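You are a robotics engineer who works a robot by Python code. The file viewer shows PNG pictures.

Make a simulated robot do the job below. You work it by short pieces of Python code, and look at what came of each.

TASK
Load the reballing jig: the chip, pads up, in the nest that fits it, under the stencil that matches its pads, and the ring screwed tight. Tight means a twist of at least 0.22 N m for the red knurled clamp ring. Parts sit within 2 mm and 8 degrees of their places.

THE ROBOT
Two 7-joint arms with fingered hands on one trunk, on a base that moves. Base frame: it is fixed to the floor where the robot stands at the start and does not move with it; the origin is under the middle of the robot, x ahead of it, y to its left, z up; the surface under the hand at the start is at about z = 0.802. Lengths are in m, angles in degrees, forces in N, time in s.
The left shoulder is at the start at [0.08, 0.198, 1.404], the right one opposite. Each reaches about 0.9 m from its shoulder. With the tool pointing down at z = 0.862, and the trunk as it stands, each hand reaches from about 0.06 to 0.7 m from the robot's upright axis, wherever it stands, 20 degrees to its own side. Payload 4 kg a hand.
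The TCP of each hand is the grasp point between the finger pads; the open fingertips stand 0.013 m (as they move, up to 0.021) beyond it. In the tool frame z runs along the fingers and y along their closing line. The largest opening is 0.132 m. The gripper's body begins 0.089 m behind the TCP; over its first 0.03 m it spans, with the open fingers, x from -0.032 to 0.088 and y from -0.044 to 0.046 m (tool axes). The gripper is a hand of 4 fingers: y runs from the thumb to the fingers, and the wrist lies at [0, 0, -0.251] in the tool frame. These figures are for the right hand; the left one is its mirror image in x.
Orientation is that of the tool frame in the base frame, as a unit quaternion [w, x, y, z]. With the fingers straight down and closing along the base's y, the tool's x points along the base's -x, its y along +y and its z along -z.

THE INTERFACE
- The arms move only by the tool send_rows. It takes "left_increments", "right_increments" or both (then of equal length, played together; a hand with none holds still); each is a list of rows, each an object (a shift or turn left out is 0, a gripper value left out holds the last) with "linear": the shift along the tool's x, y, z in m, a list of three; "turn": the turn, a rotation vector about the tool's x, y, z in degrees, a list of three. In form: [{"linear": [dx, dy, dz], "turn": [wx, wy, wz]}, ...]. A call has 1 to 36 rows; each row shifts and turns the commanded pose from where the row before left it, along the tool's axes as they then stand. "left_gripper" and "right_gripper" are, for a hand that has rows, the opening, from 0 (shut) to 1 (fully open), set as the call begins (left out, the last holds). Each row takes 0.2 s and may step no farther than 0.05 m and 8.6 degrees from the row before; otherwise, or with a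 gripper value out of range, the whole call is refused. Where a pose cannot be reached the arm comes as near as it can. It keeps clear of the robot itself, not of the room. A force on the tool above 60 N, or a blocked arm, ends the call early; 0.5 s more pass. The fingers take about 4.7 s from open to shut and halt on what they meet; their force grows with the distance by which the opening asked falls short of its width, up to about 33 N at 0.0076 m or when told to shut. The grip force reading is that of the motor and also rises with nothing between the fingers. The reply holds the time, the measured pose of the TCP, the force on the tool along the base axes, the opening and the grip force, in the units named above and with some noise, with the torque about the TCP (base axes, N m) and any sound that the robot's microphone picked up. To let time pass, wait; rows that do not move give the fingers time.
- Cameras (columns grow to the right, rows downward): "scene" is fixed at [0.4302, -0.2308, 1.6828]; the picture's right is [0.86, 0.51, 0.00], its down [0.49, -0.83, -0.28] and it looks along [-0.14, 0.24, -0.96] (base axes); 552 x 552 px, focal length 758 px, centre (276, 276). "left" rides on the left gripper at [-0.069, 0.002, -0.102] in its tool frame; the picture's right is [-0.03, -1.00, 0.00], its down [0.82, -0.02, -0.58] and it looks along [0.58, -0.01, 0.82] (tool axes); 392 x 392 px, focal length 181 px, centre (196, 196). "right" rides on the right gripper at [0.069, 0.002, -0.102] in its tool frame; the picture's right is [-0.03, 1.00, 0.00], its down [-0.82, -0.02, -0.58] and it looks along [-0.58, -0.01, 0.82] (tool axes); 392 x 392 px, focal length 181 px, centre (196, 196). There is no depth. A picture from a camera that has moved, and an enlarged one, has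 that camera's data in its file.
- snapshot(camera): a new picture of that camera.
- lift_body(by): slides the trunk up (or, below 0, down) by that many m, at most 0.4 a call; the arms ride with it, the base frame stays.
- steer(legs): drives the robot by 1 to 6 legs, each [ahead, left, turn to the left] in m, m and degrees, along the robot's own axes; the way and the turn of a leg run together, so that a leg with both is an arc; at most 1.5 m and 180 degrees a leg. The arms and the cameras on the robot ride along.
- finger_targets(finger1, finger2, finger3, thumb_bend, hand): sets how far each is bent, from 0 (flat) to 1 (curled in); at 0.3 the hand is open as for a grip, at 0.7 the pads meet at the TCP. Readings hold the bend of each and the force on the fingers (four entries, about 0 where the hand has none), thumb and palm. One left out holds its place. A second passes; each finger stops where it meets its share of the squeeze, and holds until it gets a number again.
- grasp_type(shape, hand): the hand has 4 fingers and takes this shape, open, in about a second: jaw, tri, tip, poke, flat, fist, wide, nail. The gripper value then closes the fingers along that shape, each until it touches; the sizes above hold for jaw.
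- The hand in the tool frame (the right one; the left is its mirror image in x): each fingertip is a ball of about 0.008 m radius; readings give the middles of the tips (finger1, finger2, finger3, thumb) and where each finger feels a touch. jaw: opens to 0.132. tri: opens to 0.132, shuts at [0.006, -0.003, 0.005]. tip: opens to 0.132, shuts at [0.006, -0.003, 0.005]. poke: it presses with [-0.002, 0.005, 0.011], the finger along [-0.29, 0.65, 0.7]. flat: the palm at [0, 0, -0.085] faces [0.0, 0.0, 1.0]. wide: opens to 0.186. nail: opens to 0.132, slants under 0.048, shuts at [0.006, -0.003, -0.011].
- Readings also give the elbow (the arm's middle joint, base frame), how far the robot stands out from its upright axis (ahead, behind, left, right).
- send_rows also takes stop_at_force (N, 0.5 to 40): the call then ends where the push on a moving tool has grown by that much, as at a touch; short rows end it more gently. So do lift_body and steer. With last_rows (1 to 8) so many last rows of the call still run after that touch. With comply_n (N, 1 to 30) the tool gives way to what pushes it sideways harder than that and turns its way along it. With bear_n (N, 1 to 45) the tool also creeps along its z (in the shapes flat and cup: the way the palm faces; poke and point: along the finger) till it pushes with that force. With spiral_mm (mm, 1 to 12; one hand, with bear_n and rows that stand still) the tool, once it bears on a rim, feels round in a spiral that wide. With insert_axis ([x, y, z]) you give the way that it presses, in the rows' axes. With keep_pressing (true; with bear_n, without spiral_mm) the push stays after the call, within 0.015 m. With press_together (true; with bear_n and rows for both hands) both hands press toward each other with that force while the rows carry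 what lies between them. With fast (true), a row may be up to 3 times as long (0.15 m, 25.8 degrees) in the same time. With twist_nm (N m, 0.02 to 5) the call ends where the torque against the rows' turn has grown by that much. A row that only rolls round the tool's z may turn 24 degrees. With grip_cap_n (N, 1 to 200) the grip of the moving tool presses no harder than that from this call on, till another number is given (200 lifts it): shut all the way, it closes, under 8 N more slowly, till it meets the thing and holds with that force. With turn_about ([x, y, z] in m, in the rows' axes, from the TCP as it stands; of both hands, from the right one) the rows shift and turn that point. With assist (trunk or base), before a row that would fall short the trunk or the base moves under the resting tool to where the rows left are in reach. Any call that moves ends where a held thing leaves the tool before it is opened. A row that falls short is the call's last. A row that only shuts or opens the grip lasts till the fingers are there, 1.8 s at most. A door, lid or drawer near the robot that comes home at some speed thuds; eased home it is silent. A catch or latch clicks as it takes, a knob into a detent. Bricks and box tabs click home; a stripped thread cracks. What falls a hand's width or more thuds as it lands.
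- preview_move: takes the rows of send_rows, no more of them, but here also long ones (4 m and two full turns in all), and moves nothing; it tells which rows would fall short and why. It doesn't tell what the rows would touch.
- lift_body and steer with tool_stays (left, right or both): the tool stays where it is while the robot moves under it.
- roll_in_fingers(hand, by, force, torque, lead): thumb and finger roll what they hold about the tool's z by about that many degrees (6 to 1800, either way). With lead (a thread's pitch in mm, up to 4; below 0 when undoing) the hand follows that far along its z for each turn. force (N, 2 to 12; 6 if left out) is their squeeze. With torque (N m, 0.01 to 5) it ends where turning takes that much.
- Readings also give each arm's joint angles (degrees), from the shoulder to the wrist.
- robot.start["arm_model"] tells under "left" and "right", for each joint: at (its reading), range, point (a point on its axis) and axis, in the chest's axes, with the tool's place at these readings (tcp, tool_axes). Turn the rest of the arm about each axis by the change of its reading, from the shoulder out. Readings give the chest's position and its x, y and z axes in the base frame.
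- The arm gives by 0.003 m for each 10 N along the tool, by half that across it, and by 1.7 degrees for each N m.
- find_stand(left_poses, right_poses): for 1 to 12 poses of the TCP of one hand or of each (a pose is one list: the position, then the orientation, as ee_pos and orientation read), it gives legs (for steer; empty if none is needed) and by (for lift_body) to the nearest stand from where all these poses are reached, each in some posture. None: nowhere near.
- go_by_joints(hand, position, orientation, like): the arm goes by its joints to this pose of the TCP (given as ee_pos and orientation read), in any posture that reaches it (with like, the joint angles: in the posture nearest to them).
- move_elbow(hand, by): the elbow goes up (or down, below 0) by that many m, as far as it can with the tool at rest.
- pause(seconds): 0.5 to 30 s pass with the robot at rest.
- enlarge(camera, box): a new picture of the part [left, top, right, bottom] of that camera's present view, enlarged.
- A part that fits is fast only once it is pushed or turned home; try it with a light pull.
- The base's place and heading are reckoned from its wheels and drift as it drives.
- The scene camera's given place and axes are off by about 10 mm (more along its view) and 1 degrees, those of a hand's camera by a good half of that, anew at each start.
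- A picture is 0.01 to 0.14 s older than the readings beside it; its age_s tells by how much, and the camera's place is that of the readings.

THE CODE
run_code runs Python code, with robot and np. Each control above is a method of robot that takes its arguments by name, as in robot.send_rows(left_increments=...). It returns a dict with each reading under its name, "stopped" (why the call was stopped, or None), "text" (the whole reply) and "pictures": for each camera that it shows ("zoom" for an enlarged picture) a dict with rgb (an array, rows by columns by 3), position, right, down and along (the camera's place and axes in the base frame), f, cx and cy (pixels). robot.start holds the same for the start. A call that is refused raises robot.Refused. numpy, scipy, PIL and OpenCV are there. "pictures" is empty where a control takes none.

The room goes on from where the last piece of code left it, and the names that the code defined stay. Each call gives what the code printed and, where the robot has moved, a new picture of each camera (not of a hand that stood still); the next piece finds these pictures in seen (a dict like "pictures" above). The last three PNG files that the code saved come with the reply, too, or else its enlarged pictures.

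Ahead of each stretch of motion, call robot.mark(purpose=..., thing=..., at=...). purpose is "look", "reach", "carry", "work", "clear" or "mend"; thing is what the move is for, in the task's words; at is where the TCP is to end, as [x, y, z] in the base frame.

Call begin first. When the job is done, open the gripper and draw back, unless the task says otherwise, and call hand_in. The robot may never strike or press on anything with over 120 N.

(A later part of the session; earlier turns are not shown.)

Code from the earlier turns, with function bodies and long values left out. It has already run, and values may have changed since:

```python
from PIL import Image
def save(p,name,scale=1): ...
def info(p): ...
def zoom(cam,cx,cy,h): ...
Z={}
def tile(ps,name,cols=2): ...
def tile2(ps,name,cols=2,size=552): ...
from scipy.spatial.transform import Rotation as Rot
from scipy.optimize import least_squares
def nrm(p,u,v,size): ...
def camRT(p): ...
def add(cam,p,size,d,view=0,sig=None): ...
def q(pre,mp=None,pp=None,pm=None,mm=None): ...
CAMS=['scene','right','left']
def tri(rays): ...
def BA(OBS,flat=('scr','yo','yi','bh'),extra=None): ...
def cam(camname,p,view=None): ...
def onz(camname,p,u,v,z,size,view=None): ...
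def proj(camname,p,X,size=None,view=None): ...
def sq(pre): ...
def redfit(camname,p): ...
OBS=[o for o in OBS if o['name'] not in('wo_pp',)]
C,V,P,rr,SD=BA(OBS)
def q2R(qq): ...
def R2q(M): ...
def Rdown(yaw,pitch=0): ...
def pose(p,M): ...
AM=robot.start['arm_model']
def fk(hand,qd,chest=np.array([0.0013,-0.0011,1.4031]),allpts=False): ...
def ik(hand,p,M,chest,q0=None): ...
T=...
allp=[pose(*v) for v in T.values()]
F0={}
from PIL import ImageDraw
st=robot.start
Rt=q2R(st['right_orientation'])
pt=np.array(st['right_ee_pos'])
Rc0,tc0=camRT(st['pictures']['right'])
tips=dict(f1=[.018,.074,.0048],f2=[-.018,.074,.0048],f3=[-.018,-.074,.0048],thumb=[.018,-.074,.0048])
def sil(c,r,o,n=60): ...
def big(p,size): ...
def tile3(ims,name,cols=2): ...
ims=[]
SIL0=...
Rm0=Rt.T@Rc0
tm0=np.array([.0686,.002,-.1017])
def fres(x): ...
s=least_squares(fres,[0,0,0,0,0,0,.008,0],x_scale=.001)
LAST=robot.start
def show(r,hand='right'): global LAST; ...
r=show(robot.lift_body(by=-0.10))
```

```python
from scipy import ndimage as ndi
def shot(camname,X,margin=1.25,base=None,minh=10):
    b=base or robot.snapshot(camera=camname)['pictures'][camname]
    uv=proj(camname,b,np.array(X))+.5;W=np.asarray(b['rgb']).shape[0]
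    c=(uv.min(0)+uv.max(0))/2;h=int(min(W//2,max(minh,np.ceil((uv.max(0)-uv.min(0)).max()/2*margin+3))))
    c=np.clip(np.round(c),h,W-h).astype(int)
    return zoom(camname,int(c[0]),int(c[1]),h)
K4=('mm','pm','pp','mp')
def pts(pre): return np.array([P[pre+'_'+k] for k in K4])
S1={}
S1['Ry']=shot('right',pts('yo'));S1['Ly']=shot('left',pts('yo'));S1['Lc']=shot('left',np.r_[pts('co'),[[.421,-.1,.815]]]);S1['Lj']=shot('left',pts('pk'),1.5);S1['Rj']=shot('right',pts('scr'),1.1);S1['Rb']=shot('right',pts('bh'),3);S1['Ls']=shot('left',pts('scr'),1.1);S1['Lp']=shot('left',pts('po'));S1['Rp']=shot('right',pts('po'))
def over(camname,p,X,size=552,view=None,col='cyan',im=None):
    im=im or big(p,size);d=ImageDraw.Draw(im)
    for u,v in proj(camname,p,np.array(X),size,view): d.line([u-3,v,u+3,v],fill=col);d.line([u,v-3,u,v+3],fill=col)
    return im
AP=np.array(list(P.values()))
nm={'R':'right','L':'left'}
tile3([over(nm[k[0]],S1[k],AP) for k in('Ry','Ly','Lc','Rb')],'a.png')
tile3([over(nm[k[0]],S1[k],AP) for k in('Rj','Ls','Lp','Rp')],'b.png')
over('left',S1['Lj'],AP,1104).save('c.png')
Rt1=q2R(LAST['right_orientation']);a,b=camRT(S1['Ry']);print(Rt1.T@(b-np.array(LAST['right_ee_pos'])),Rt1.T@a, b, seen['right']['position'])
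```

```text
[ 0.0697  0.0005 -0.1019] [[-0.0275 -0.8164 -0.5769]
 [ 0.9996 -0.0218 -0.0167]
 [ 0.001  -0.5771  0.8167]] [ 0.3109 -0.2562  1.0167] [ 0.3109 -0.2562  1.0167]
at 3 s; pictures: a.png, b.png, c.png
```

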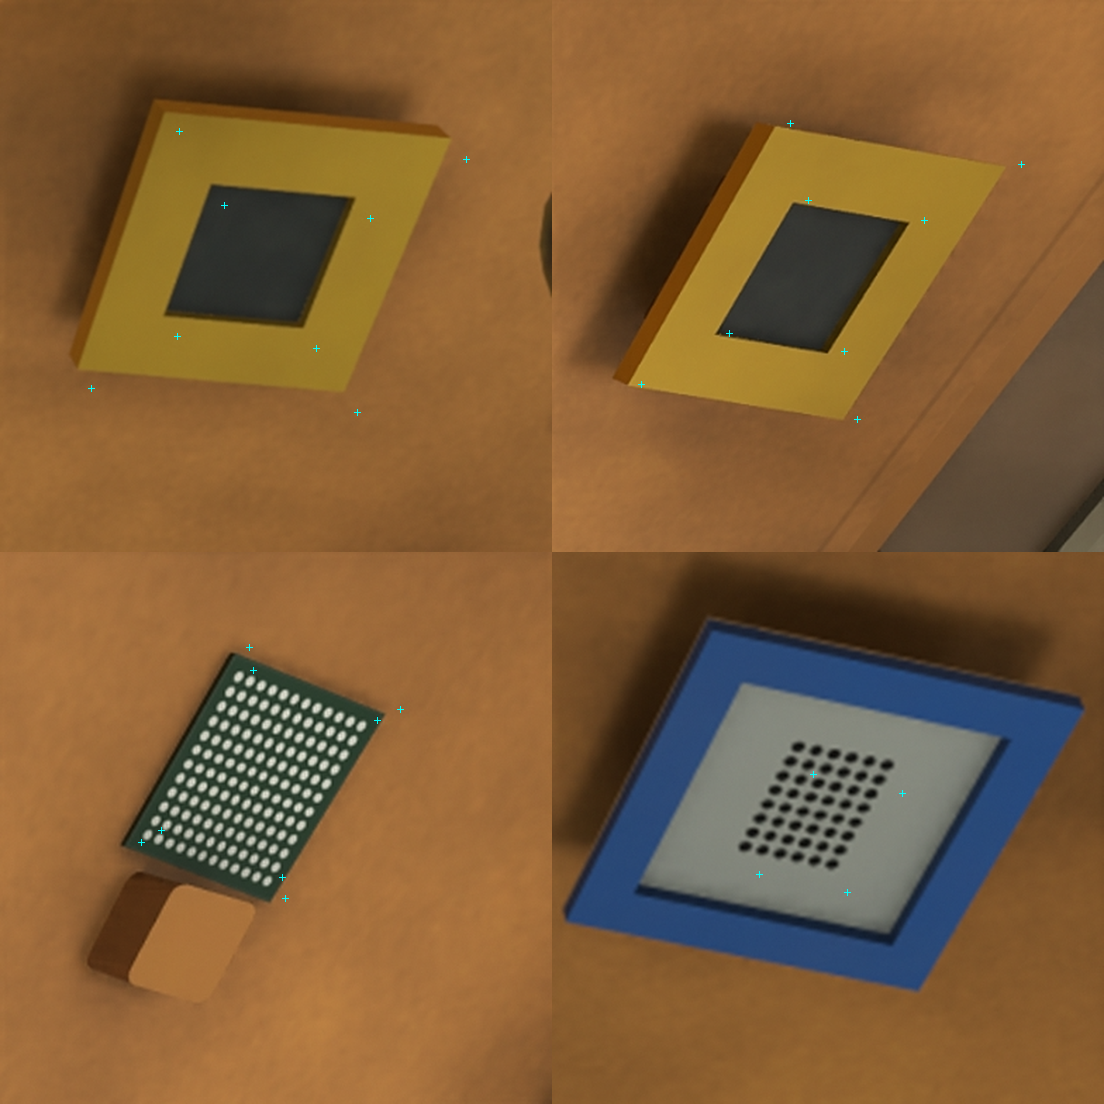

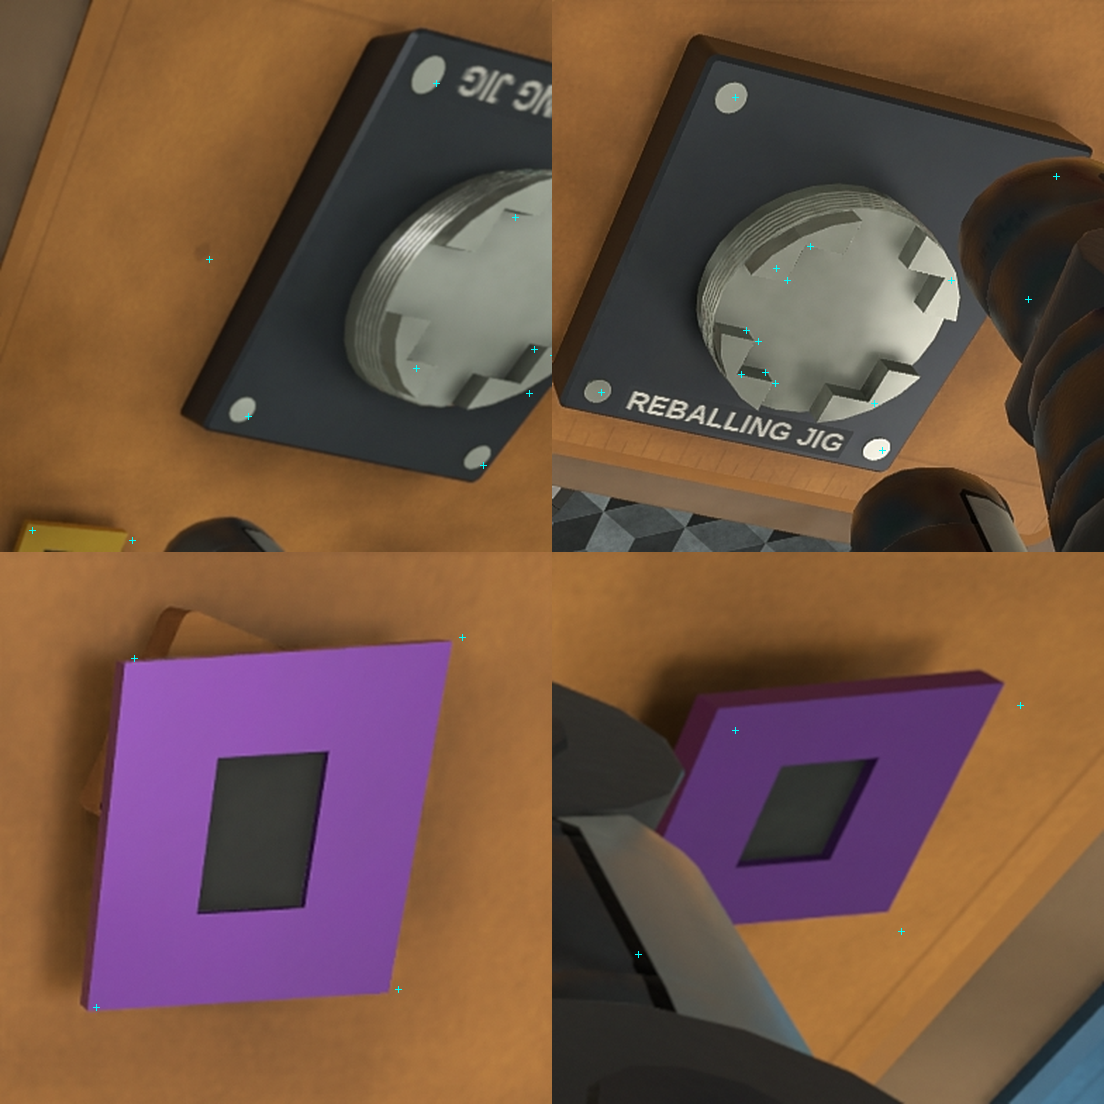

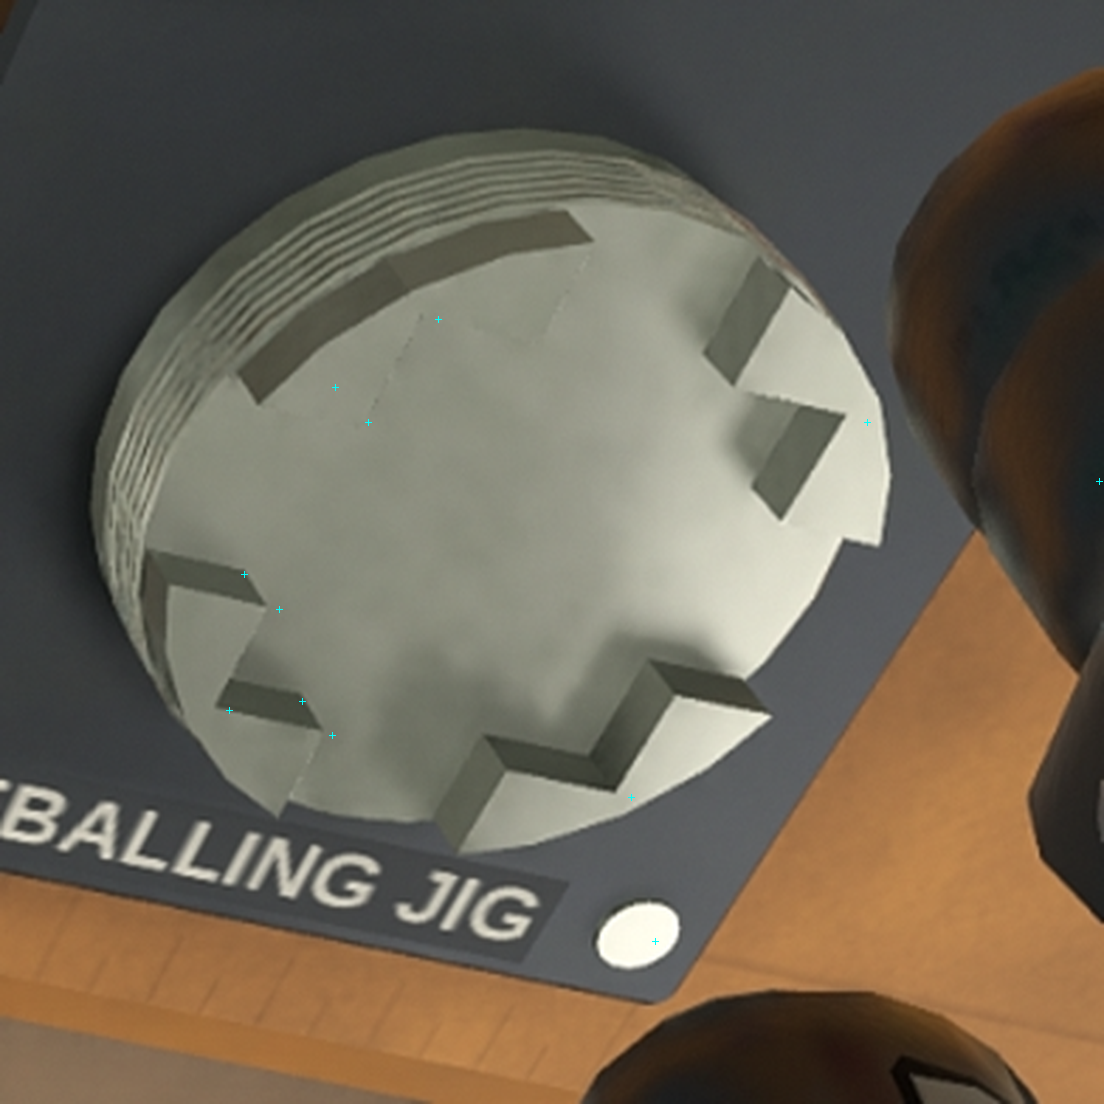

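```python
add('right',S1['Ry'],552,{**q('yo',mm=(163,111),mp=(451,138),pp=(345,392),pm=(78,369)),**q('yi',mm=(211,184),mp=(356,197),pp=(304,328),pm=(164,316)),**q('yb',mp=(436,124))},1)
add('left',S1['Ly'],552,{**q('yo',pp=(223,126),pm=(454,166),mm=(291,419),mp=(75,385)),**q('yi',pp=(241,202),pm=(358,222),mm=(277,353),mp=(163,334)),**q('yb',mp=(60,378))},1)
add('left',S1['Lc'],552,{**q('cp',pp=(238,125),pm=(361,173),mm=(267,329),mp=(147,282)),**q('co',pp=(235,101),pm=(385,162),mm=(271,350),mp=(127,294))},1)
add('right',S1['Rb'],552,q('bh',mm=(246,195),mp=(335,212),pp=(280,312),pm=(193,294)),1)
add('right',S1['Rj'],552,{**q('scr',mm=(428,74),pm=(242,409),pp=(477,457)),'spot1':(204,250)},1,.001)
add('left',S1['Ls'],552,q('scr',pp=(179,97),mp=(45,391),mm=(324,449)),1,.001)
add('left',S1['Lp'],552,q('po',pp=(124,110),pm=(451,89),mm=(389,440),mp=(88,458)),1)
add('right',S1['Rp'],552,q('po',mm=(167,157),mp=(452,131),pp=(336,359)),1)
add('left',S1['Lj'],1104,{**q('pk',mp=(215,708),mm=(615,792),pm=(846,415)),'lugA':(267,605),'lugAf':(245,570),'lugB':(321,730),'lugBf':(301,694),'lugH':(506,770),'lugG':(675,694),'lugF':(781,520),'lugE':(734,386)},1)
add('scene',Z['jig'],1104,{'lugH':(406,478),'lugG':(410,577),'lugF':(501,659),'lugE':(604,654)},0,.0003)
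for o in OBS:
    if o['name'][:2] in('pk','lu') and o['view']==0: o['sig']=.0003 if o['cam']=='scene' else .0012
Rm0=Rot.from_matrix(np.array([Rm0,Rt1.T@a])).mean().as_matrix(); tm0=np.array([.0688,.0018,-.1018])
SILn=[(np.array(tips[k]),np.r_[nrm(F0[k],u+.5,v+.5,552),1]) for k,uv in SIL0.items() for u,v in uv]
SILc=np.array([s[0] for s in SILn]);SILd=np.array([s[1]/np.linalg.norm(s[1]) for s in SILn])
def BA(OBS,flat=('scr','yo','yi','bh','pk','cp','co'),vs=(.0003,.07),usetips=True,extra=None,verbose=True):
    global C,V,P,TIPR
    cnt={}
    for o in OBS: cnt.setdefault(o['name'],set()).add((o['cam'],o['view']))
    OBS=[o for o in OBS if len(cnt[o['name']])>1]
    names=sorted({o['name'] for o in OBS});keys=sorted({(o['cam'],o['view']) for o in OBS});views=[k for k in keys if k[0]!='scene'];nv=len(views)
    P0=np.array([tri([(o['t'],o['R']@np.r_[o['n'],1]) for o in OBS if o['name']==n]) for n in names])
    ki=np.array([keys.index((o['cam'],o['view'])) for o in OBS]);pi=np.array([names.index(o['name']) for o in OBS])
    N=np.array([o['n'] for o in OBS]);S=np.array([o['sig'] or (0.00015 if o['cam']=='scene' else 0.0005) for o in OBS])[:,None]
    KR=np.array([OBS[list(ki).index(i)]['R'] for i in range(len(keys))]);Kt=np.array([OBS[list(ki).index(i)]['t'] for i in range(len(keys))])
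    fl=[[i for i,n in enumerate(names) if n.startswith(f+'_')] for f in flat];fl=[f for f in fl if f]
    ci=[CAMS.index(k[0]) for k in keys];vi=[views.index(k) if k in views else nv for k in keys]
    def res(x,detail=False):
        Cc=x[:18].reshape(3,6);Vv=np.r_[x[20:20+6*nv].reshape(-1,6),np.zeros((1,6))];X=x[20+6*nv:].reshape(-1,3)
        c=Cc[ci]+Vv[vi];Rc=KR@Rot.from_rotvec(c[:,3:]).as_matrix();tc=Kt+np.einsum('kij,kj->ki',KR,c[:,:3])
        Y=np.einsum('nji,nj->ni',Rc[ki],X[pi]-tc[ki]);r=(Y[:,:2]/Y[:,2:]-N)/S
        if detail: return r
        pr=np.r_[.007,.007,.012,[np.radians(.8)]*3]
        out=[r.ravel(),Cc[0]/pr,Cc[1]/pr/.55,Cc[2]/pr/.55,(Vv[:nv]/np.r_[[vs[0]]*3,[np.radians(vs[1])]*3]).ravel(),[(x[18])/.0005,x[19]/.001]]
        for f in fl: out.append((X[f,2]-X[f,2].mean())/.00005)
        if usetips:
            Rm=Rm0@Rot.from_rotvec(Cc[1,3:]).as_matrix();tm=tm0+Rm0@Cc[1,:3]
            out.append((np.linalg.norm(np.cross(SILc+[0,0,x[19]]-tm,SILd@Rm.T),axis=1)-.008-x[18])/.0006)
        if extra: out.append(extra(dict(zip(names,X))))
        return np.concatenate(out)
    s=least_squares(res,np.r_[np.zeros(20+6*nv),P0.ravel()],x_scale=.001)
    x=s.x;C=dict(zip(CAMS,x[:18].reshape(3,6)));V=dict(zip(views,x[20:20+6*nv].reshape(-1,6)));P=dict(zip(names,x[20+6*nv:].reshape(-1,3)));TIPR=x[18:20]
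    r=res(x,True);sd=np.sqrt(np.diag(np.linalg.pinv(s.jac.T@s.jac)))
    if verbose:
        for i,c in enumerate(CAMS): print(c,C[c][:3]*1000,np.degrees(C[c][3:]),'sd',np.round(sd[6*i:6*i+3]*1000,1),np.round(np.degrees(sd[6*i+3:6*i+6]),2))
        for v in V: print(v,np.round(V[v][:3]*1000,2),np.round(np.degrees(V[v][3:]),3))
        print('tip',TIPR,'rms',np.sqrt((r**2).mean()),[(o['cam'],o['view'],o['name'],np.round(e,1)) for o,e in zip(OBS,r) if abs(e).max()>2.8])
for ut in(False,True):
    BA(OBS,usetips=ut)
    for k in('scr','pk','yo','yi','co','cp','wh'): sq(k)
for n in P:
    if n[:2] in('lu','wo','sp','yb'): print(n,P[n])
```

```text
scene [ 6.939 -2.362 -3.518] [-0.1667 -0.3737 -0.2419] sd [3.6 3.7 4. ] [0.21 0.2  0.28]
right [-2.0899 -2.105  -4.5406] [ 0.4433 -0.1151 -0.1591] sd [2.7 3.1 3.3] [0.12 0.19 0.24]
left [-0.3446 -1.3484 -1.0309] [-0.1851 -0.4917 -0.2046] sd [2.7 3.1 3.4] [0.12 0.19 0.24]
('left', 0) [-0.06 -0.03  0.11] [ 0.002 -0.053 -0.006]
('left', 1) [ 0.06  0.03 -0.11] [-0.007  0.04   0.001]
('right', 0) [-0.4  -0.25 -0.25] [ 0.051 -0.036 -0.078]
('right', 1) [0.39 0.24 0.24] [-0.04   0.033  0.074]
tip [-0.  0.] rms 0.6158823760525804 [('right', 0, 'lugBf', array([-1.8,  3.2]))]
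scr c [ 0.3375 -0.0848  0.8154] size 0.0697 0.0698 yaw -11.9 -11.88 n [0.0002 0.     1.    ]
pk c [ 0.3376 -0.0847  0.8321] size 0.0303 0.0302 yaw -11.87 -11.9 n [-0.0001  0.0002  1.    ]
yo c [ 0.413  -0.1618  0.8127] size 0.03 0.0299 yaw -6.74 -6.95 n [-0.0006  0.0001  1.    ]
yi c [ 0.413  -0.1618  0.8128] size 0.0154 0.0154 yaw -6.67 -6.85 n [0.0003 0.0011 1.    ]
co c [ 0.437  -0.1075  0.8018] size 0.0149 0.0149 yaw -15.33 -15.77 n [0.0008 0.0001 1.    ]
cp c [ 0.437  -0.1075  0.8017] size 0.0123 0.0123 yaw -15.56 -15.6 n [-0.0001  0.0005  1.    ]
wh c [ 0.5275 -0.0622  0.8084] size 0.0127 0.0123 yaw -20.49 -21.68 n [ 0.525  -0.176   0.8327]
scene [ 5.1487 -2.3168 -5.8887] [-0.1977 -0.5034 -0.461 ] sd [2.8 3.1 2.4] [0.2  0.18 0.16]
right [-4.9214 -2.2746 -6.9696] [ 0.4776 -0.0165 -0.3982] sd [0.4 0.7 1. ] [0.12 0.14 0.12]
left [ 1.532   1.8855 -0.7185] [-0.2042 -0.3233 -0.3833] sd [1.1 1.2 1.2] [0.12 0.12 0.15]
('left', 0) [-0.08 -0.02  0.08] [ 0.003 -0.05  -0.008]
('left', 1) [ 0.09  0.03 -0.08] [-0.008  0.042 -0.001]
('right', 0) [-0.37 -0.22 -0.25] [ 0.044 -0.029 -0.065]
('right', 1) [0.38 0.22 0.26] [-0.041  0.033  0.078]
tip [0.0005 0.0002] rms 0.6173760668077785 [('right', 0, 'wh_mm', array([-0.5,  2.8])), ('right', 0, 'lugBf', array([-1.8,  3.2]))]
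scr c [ 0.335  -0.0875  0.8169] size 0.0698 0.0698 yaw -11.66 -11.64 n [0.0002 0.0001 1.    ]
pk c [ 0.3351 -0.0874  0.8336] size 0.0303 0.0302 yaw -11.63 -11.66 n [-0.0001  0.0003  1.    ]
yo c [ 0.4109 -0.1642  0.8142] size 0.03 0.03 yaw -6.49 -6.7 n [-0.0005  0.0002  1.    ]
yi c [ 0.4109 -0.1643  0.8143] size 0.0154 0.0154 yaw -6.43 -6.6 n [0.0004 0.0012 1.    ]
co c [ 0.4347 -0.1099  0.8033] size 0.015 0.0149 yaw -15.09 -15.52 n [0.0008 0.0001 1.    ]
cp c [ 0.4347 -0.1099  0.8032] size 0.0123 0.0123 yaw -15.31 -15.35 n [-0.      0.0006  1.    ]
wh c [ 0.5251 -0.0641  0.8098] size 0.0127 0.0123 yaw -20.3 -21.43 n [ 0.526  -0.1731  0.8327]
lugA [ 0.3315 -0.071   0.8337]
lugAf [ 0.331  -0.0712  0.8282]
lugB [ 0.3215 -0.0774  0.8334]
lugBf [ 0.3212 -0.0776  0.8284]
lugC [ 0.3451 -0.0738  0.8324]
lugCf [ 0.3447 -0.0736  0.8267]
lugE [ 0.3488 -0.0972  0.8338]
lugF [ 0.339  -0.1036  0.8336]
lugG [ 0.3253 -0.1009  0.8335]
lugH [ 0.3187 -0.0912  0.8334]
spot1 [ 0.327  -0.1435  0.8028]
spot2 [ 0.468  -0.1567  0.8018]
wo_mm [ 0.508  -0.0729  0.8179]
wo_mp [ 0.5187 -0.0452  0.8174]
wo_pm [ 0.5324 -0.0829  0.8037]
yb_mp [ 0.3977 -0.1478  0.8107]
at 3 s; pictures: none, as the robot has not moved
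```

```python
from scipy.spatial.transform import Slerp
CMD={'right':[np.array([.380,-.2575,.915]),Rdown(0)],'left':[np.array([.3875,.028,.949]),Rdown(0)]}
def plan(hand,wps,step=.02,astep=6.,n=None,smooth=True):
    p0,M0=CMD[hand];ps=[p0];Ms=[M0]
    for p,M in wps: ps.append(np.array(p,float));Ms.append(Ms[-1] if M is None else M)
    ps=np.array(ps);rs=Rot.from_matrix(np.array(Ms))
    seg=np.array([max(np.linalg.norm(ps[i+1]-ps[i])/step,np.degrees((rs[i].inv()*rs[i+1]).magnitude())/astep,1e-6) for i in range(len(ps)-1)])
    s=np.r_[0,np.cumsum(seg)]
    if n is None: n=int(np.ceil(s[-1]))+(2 if smooth and s[-1]>1 else 0)
    n=max(n,1)
    w=np.minimum(1,np.minimum(np.arange(n)+1,n-np.arange(n))/3.) if smooth else np.ones(n)
    t=np.clip(np.r_[0,np.cumsum(w)]/w.sum()*s[-1],0,s[-1])
    X=np.array([np.interp(t,s,ps[:,k]) for k in range(3)]).T;Rs=Slerp(s,rs)(t).as_matrix()
    rows=[dict(linear=(Rs[i].T@(X[i+1]-X[i])).tolist(),turn=np.degrees(Rot.from_matrix(Rs[i].T@Rs[i+1]).as_rotvec()).tolist()) for i in range(n)]
    return rows,[X[-1],Rs[-1]]
def go(wps,step=.02,astep=6.,n=None,hold=0,gap=None,smooth=True,quiet=False,**kw):
    global LAST
    rows,end=plan('right',wps,step,astep,n,smooth)
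    rows+=[dict(linear=[0,0,0])]*hold
    if gap is not None: kw['right_gripper']=float(np.clip(gap/.132,0,1))
    r=robot.send_rows(right_increments=rows,**kw)
    CMD['right']=end if not r['stopped'] else [np.array(r['right_ee_pos']),end[1]]
    LAST=r
    if not quiet: show(r);print('   cmd',CMD['right'][0],'campose',toolpose(r['pictures']['right'])[0] if r['pictures'] else '')
    return r
def toolpose(p):
    Rc,tc=camRT(p);M=Rc@Rm0.T;return tc-M@tm0,M
def ypr(M): return np.round(Rot.from_matrix(M@np.diag([-1.,1,-1])).as_euler('ZYX',degrees=True),2)
NEST=pts('yo').mean(0);Mn=Rdown(-6.55)
tgt=np.r_[(NEST-Mn@[.012,0,0])[:2],.855]
rr_,endr=plan('right',[(tgt+[-.008,-.025,.035],Rdown(-5)),(tgt,Mn)],n=14)
rl_,endl=plan('left',[([.37,.22,.98],None)],n=14)
print(robot.preview_move(right_increments=rr_,left_increments=rl_)['text'])
```

```text
left hand would fall short: row 10, 12 (row 10: joint 3, 6 at its end (1 is at the shoulder); short by 0.009 m and 0.0 degrees; the last pose is in reach with the trunk moved by 0.05 m; with assist the robot looks for a place from which the rows are in reach)
left fingertips at the last pose, as now bent (base frame): [[0.387, 0.295, 0.975], [0.351, 0.295, 0.975], [0.351, 0.147, 0.975], [0.387, 0.147, 0.975]]
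right fingertips at the last pose, as now bent (base frame): [[0.413, -0.089, 0.85], [0.449, -0.093, 0.85], [0.432, -0.24, 0.85], [0.396, -0.236, 0.85]]
at 3 s; pictures: scene
```

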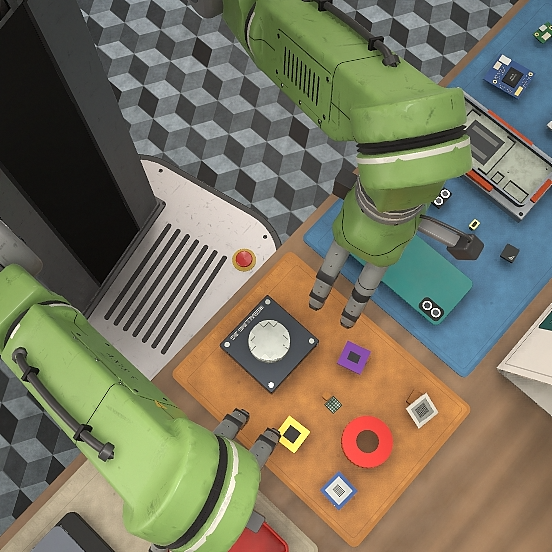

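```python
rr_,endr=plan('right',[(tgt+[-.008,-.025,.035],Rdown(-5)),(tgt,Mn)],n=16)
rl_,endl=plan('left',[([.43,.15,.945],Rdown(75))],n=16)
t=robot.preview_move(right_increments=rr_,left_increments=rl_)['text'];print(t)
if 'fall short' not in t:
    robot.mark(purpose='reach',thing='yellow nest that fits the chip',at=tgt.tolist())
    r=show(robot.send_rows(right_increments=rr_,left_increments=rl_,right_gripper=.040/.132))
    CMD['right']=endr;CMD['left']=endl
    print(tgt,toolpose(r['pictures']['right'])[0],ypr(toolpose(r['pictures']['right'])[1]),r['left_ee_pos'],r['chest position'])
    save(zoom('right',196,180,80),'a.png',2.8)
    save(shot('left',[tgt+[0,0,.04],tgt-[0,0,.05]],1.1),'b.png',2.8)
```

```text
every row is in reach
left fingertips at the last pose, as now bent (base frame): [[0.362, 0.187, 0.94], [0.353, 0.153, 0.94], [0.496, 0.114, 0.94], [0.505, 0.149, 0.94]]
right fingertips at the last pose, as now bent (base frame): [[0.413, -0.089, 0.85], [0.449, -0.093, 0.85], [0.432, -0.24, 0.85], [0.396, -0.236, 0.85]]
t 6.9 stopped: None
   ee_pos [0.4218, -0.1642, 0.8547]
   orientation [-0.002, 0.054, 0.999, 0.001]
   force [0.1, 1.3, 0.7]
   ft_torque [0.01, -0.01, -0.04]
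   finger_gap 0.0372
   grasp_force 0.0
   finger forces [0.0, 0.0, 0.1, 0.0, 0.0, 0.0]
   fingertips [[0.018, 0.0282, -0.0108], [-0.018, 0.0277, -0.0112], [-0.0181, -0.0281, -0.0116], [0.0186, -0.0275, -0.0113]]
   joint angles [-5.4, -26.3, 58.0, 78.8, 123.7, 143.3, 45.2]
  * left joints allow a turn about the tool's z of [100.0, -250.0]
  * right joints allow a turn about the tool's z of [140.0, -230.0]
Traceback (most recent call last):
  File "code14", line 9, in <module>
    print(tgt,toolpose(r['pictures']['right'])[0],ypr(toolpose(r['pictures']['right'])[1]),r['left_ee_pos'],r['chest position'])
                       ~~~~~~~~~~~~~^^^^^^^^^
KeyError: 'right'
at 7 s; pictures: scene, right, left
```

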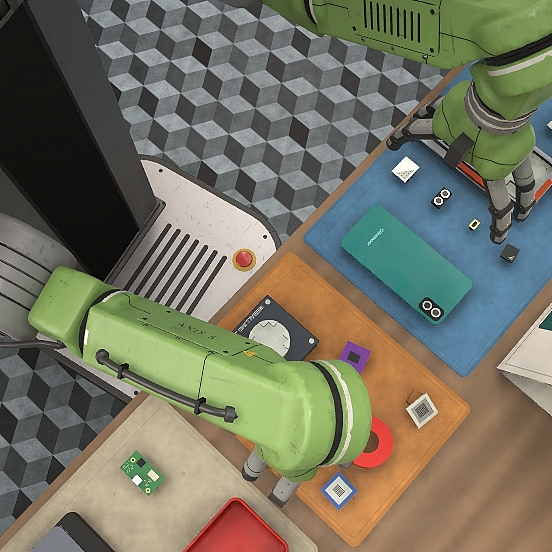

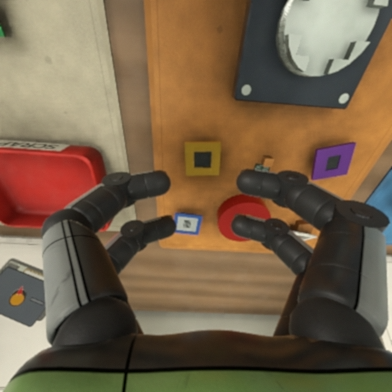

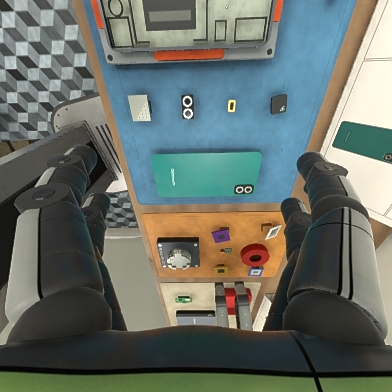

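```python
def snap(c='right'): return robot.snapshot(camera=c)['pictures'][c]
def tp():
    p,M=toolpose(snap());return p,M
p_,M_=tp();print(tgt,p_,ypr(M_),r['left_ee_pos'],r['chest position'],list(r['pictures']))
S2={}
S2['f']=zoom('right',205,195,110);save(S2['f'],'a.png',2.8)
S2['t1']=zoom('right',140,185,36);S2['t2']=zoom('right',270,183,36);S2['t3']=zoom('right',148,230,32);S2['t4']=zoom('right',260,229,32)
tile2([S2[k] for k in('t1','t2','t3','t4')],'b.png')
S2['L']=zoom('left',228,285,50);save(S2['L'],'c.png',2.8)
```

```text
[ 0.4228 -0.1656  0.855 ] [ 0.4217 -0.1657  0.854 ] [-6.1   0.12  0.05] [0.4298, 0.1502, 0.9462] [0.0022, -0.0001, 1.308] []
at 7 s; pictures: a.png, b.png, c.png
```

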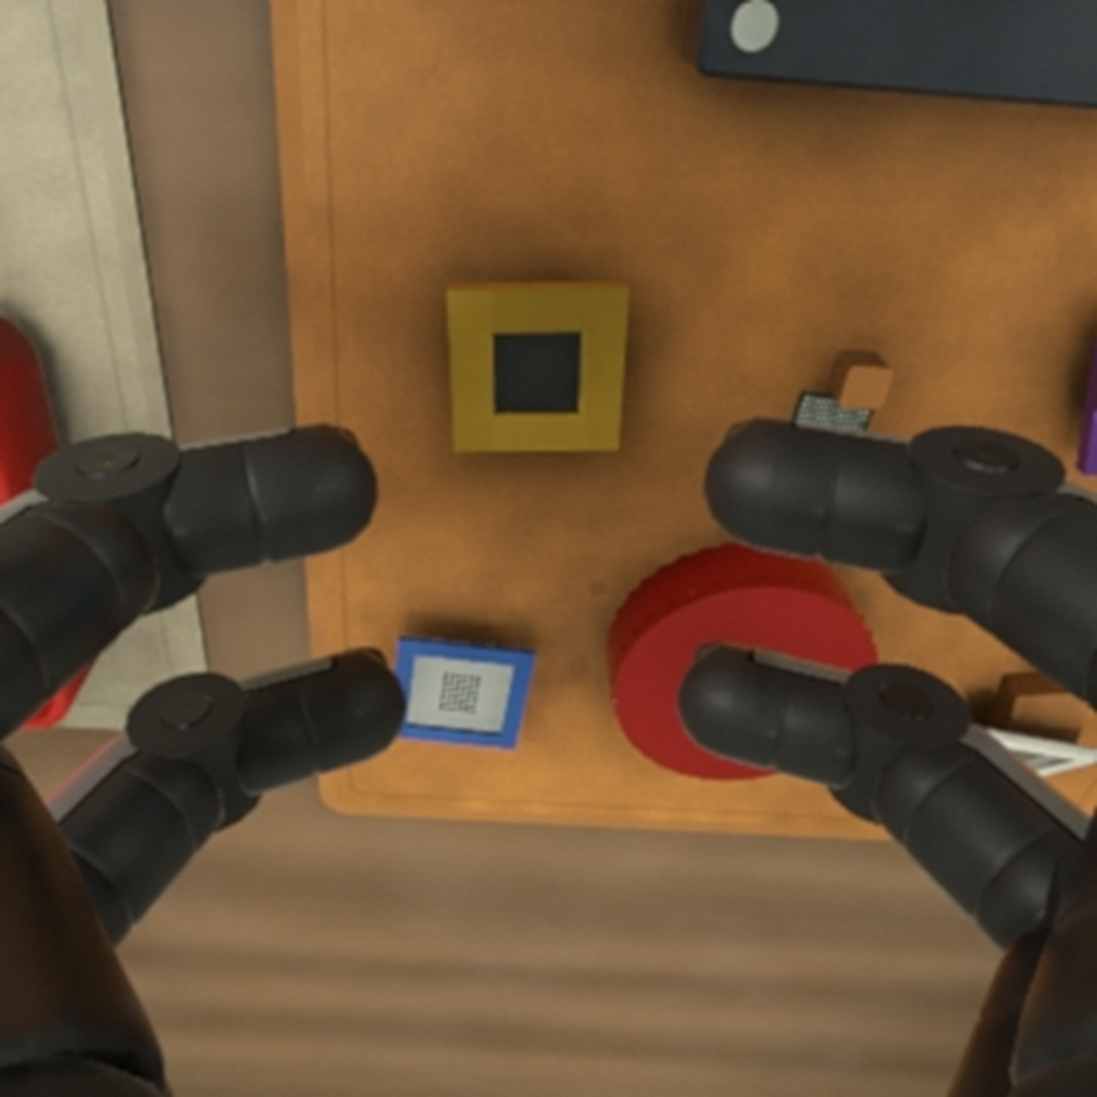

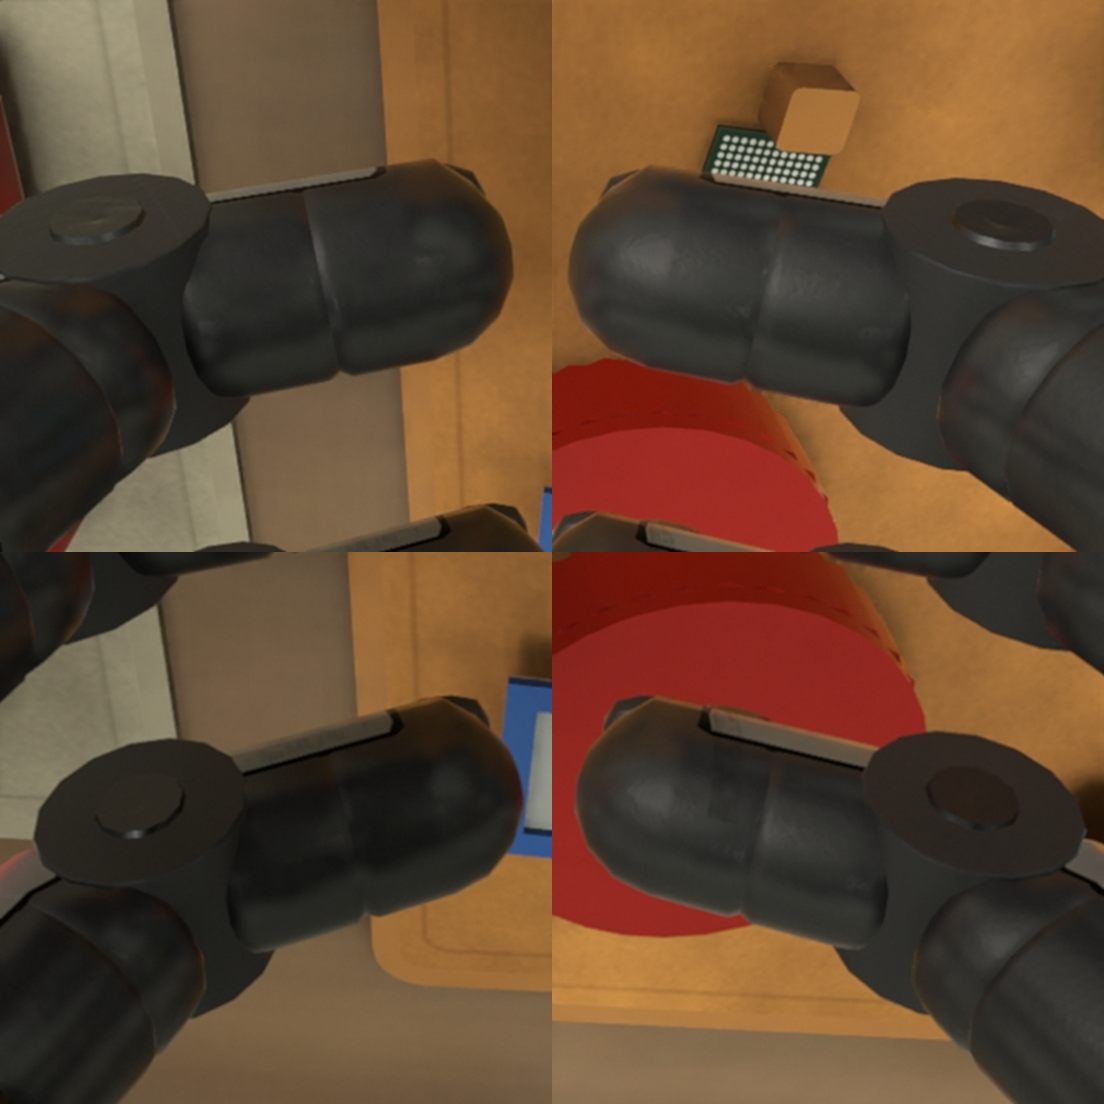

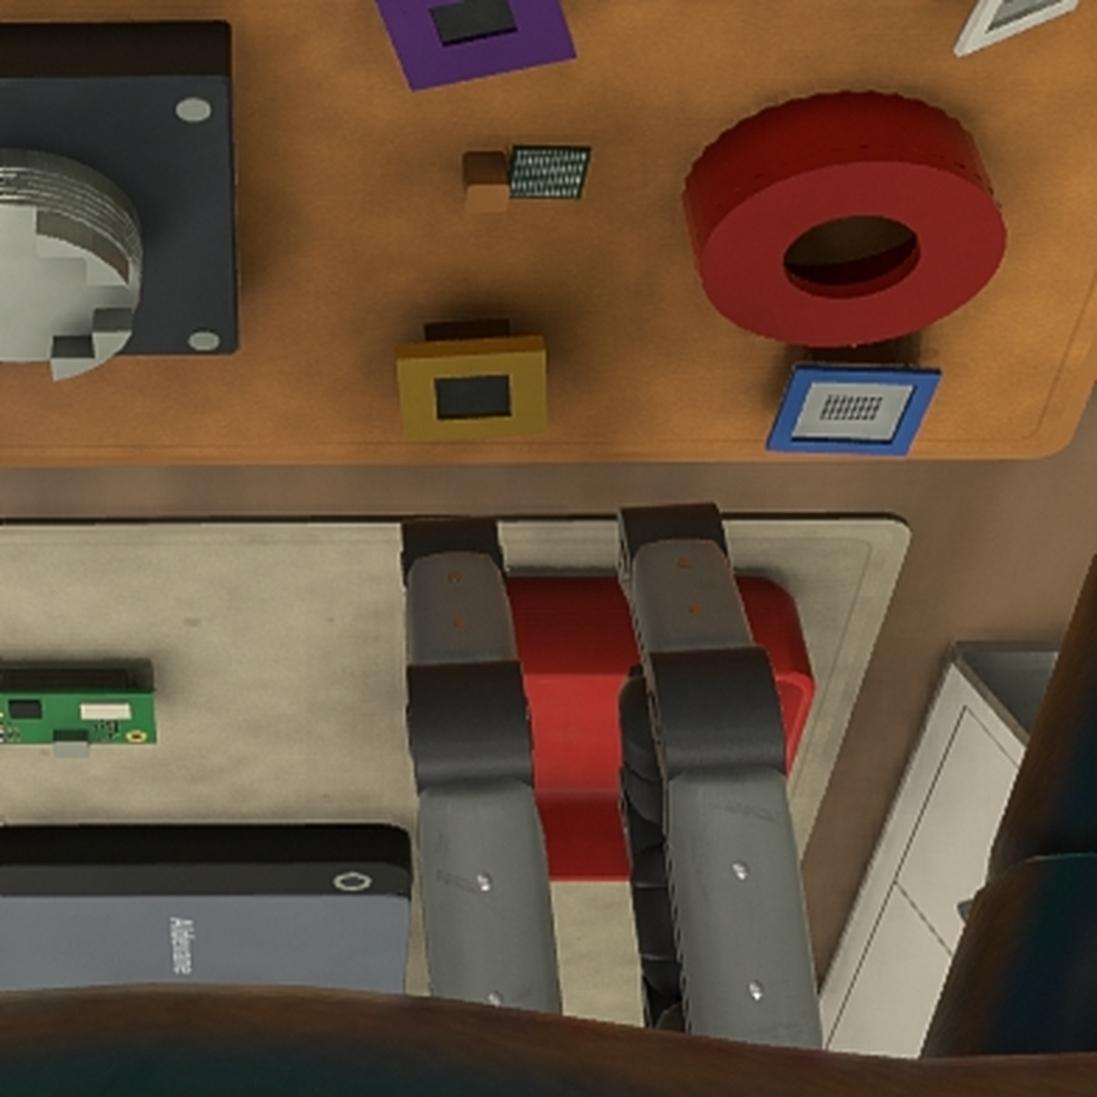

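```python
def mount():
    return Rm0@Rot.from_rotvec(C['right'][3:]).as_matrix(),tm0+Rm0@C['right'][:3]
def tray(p,u,v,size):
    Rm,tm=mount();d=Rm@np.r_[nrm(p,u+.5,v+.5,size),1];return tm,d/np.linalg.norm(d)
def tproj(p,X,size):
    Rm,tm=mount();Y=(np.atleast_2d(X)-tm)@Rm
    return (Y[:,:2]/Y[:,2:]*p['f']+[p['cx'],p['cy']])*size/np.asarray(p['rgb']).shape[0]-.5
ft=np.array(LAST['right_fingertips']);FT2=ft.copy()
def pair(pa,uva,ia,pb,uvb,ib):
    o1,d1=tray(S2[pa],*uva,552);o2,d2=tray(S2[pb],*uvb,552)
    return tri([(o1-ft[ia],d1),(o2-ft[ib],d2)])*1000
print('cap thumb',pair('t1',(97,218),3,'t3',(139,250),2),'cap f1',pair('t2',(451,220),0,'t4',(422,243),1))
print('nail a',pair('t1',(471,172),3,'t3',(474,147),2),pair('t2',(60,178),0,'t4',(67,148),1))
for x in(.021,.023,.025):
    o,d=tray(S2['t1'],471,172,552);a=o+d*(x-o[0])/d[0]-ft[3]
    o,d=tray(S2['t2'],60,178,552);b=o+d*(x-o[0])/d[0]-ft[0]
    o,d=tray(S2['t3'],474,147,552);c=o+d*(x-.036-o[0])/d[0]-ft[2]
    o,d=tray(S2['t4'],67,148,552);e=o+d*(x-.036-o[0])/d[0]-ft[1]
    print(a*1000,b*1000,c*1000,e*1000)
ims=[]
for k,i in(('t1',3),('t2',0),('t3',2),('t4',1)):
    im=big(S2[k],552);im=im.point(lambda v:int(255*(v/255)**.6));d=ImageDraw.Draw(im)
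    for u,v in tproj(S2[k],sil(ft[i],.008,mount()[1]),552): d.ellipse([u-1,v-1,u+1,v+1],fill='lime')
    ims.append(im)
tile3(ims,'a.png')
S2['y']=shot('right',pts('yo'));S2['j']=shot('right',[P['scr_pm'],P['scr_pp'],P['pk_pm'],P['pk_pp'],P['lugA'],P['lugG']],1.15);S2['b']=shot('right',pts('bh'),3);S2['p']=shot('right',pts('po'))
AP=np.array(list(P.values()))
tile3([over('right',S2[k],AP) for k in 'yjbp'],'b.png')
S2['Ly']=shot('left',pts('yo'));S2['Lj']=shot('left',pts('scr'),1.1);S2['Lw']=shot('left',pts('wh'),3.5);S2['Lc']=shot('left',pts('co'),2)
tile3([over('left',S2[k],AP) for k in('Ly','Lj','Lw','Lc')],'c.png')
```

```text
cap thumb [ 10.1366 -18.9944  -9.6997] cap f1 [ 9.1665 19.5911 -9.1365]
nail a [3.2556 3.4874 9.7429] [ 4.2898 -3.5722  8.0297]
[ 2.4     2.9167 11.3893] [ 3.     -3.0379 10.608 ] [3.1    3.6767 9.9681] [ 3.     -3.036   9.4924]
[4.4    3.7206 7.4399] [ 5.     -4.0828  6.6691] [5.1    4.1548 7.6401] [ 5.    -3.651  7.166]
[6.4    4.5244 3.4906] [ 7.     -5.1277  2.7302] [7.1    4.6329 5.312 ] [ 7.     -4.266   4.8396]
at 7 s; pictures: a.png, b.png, c.png
```

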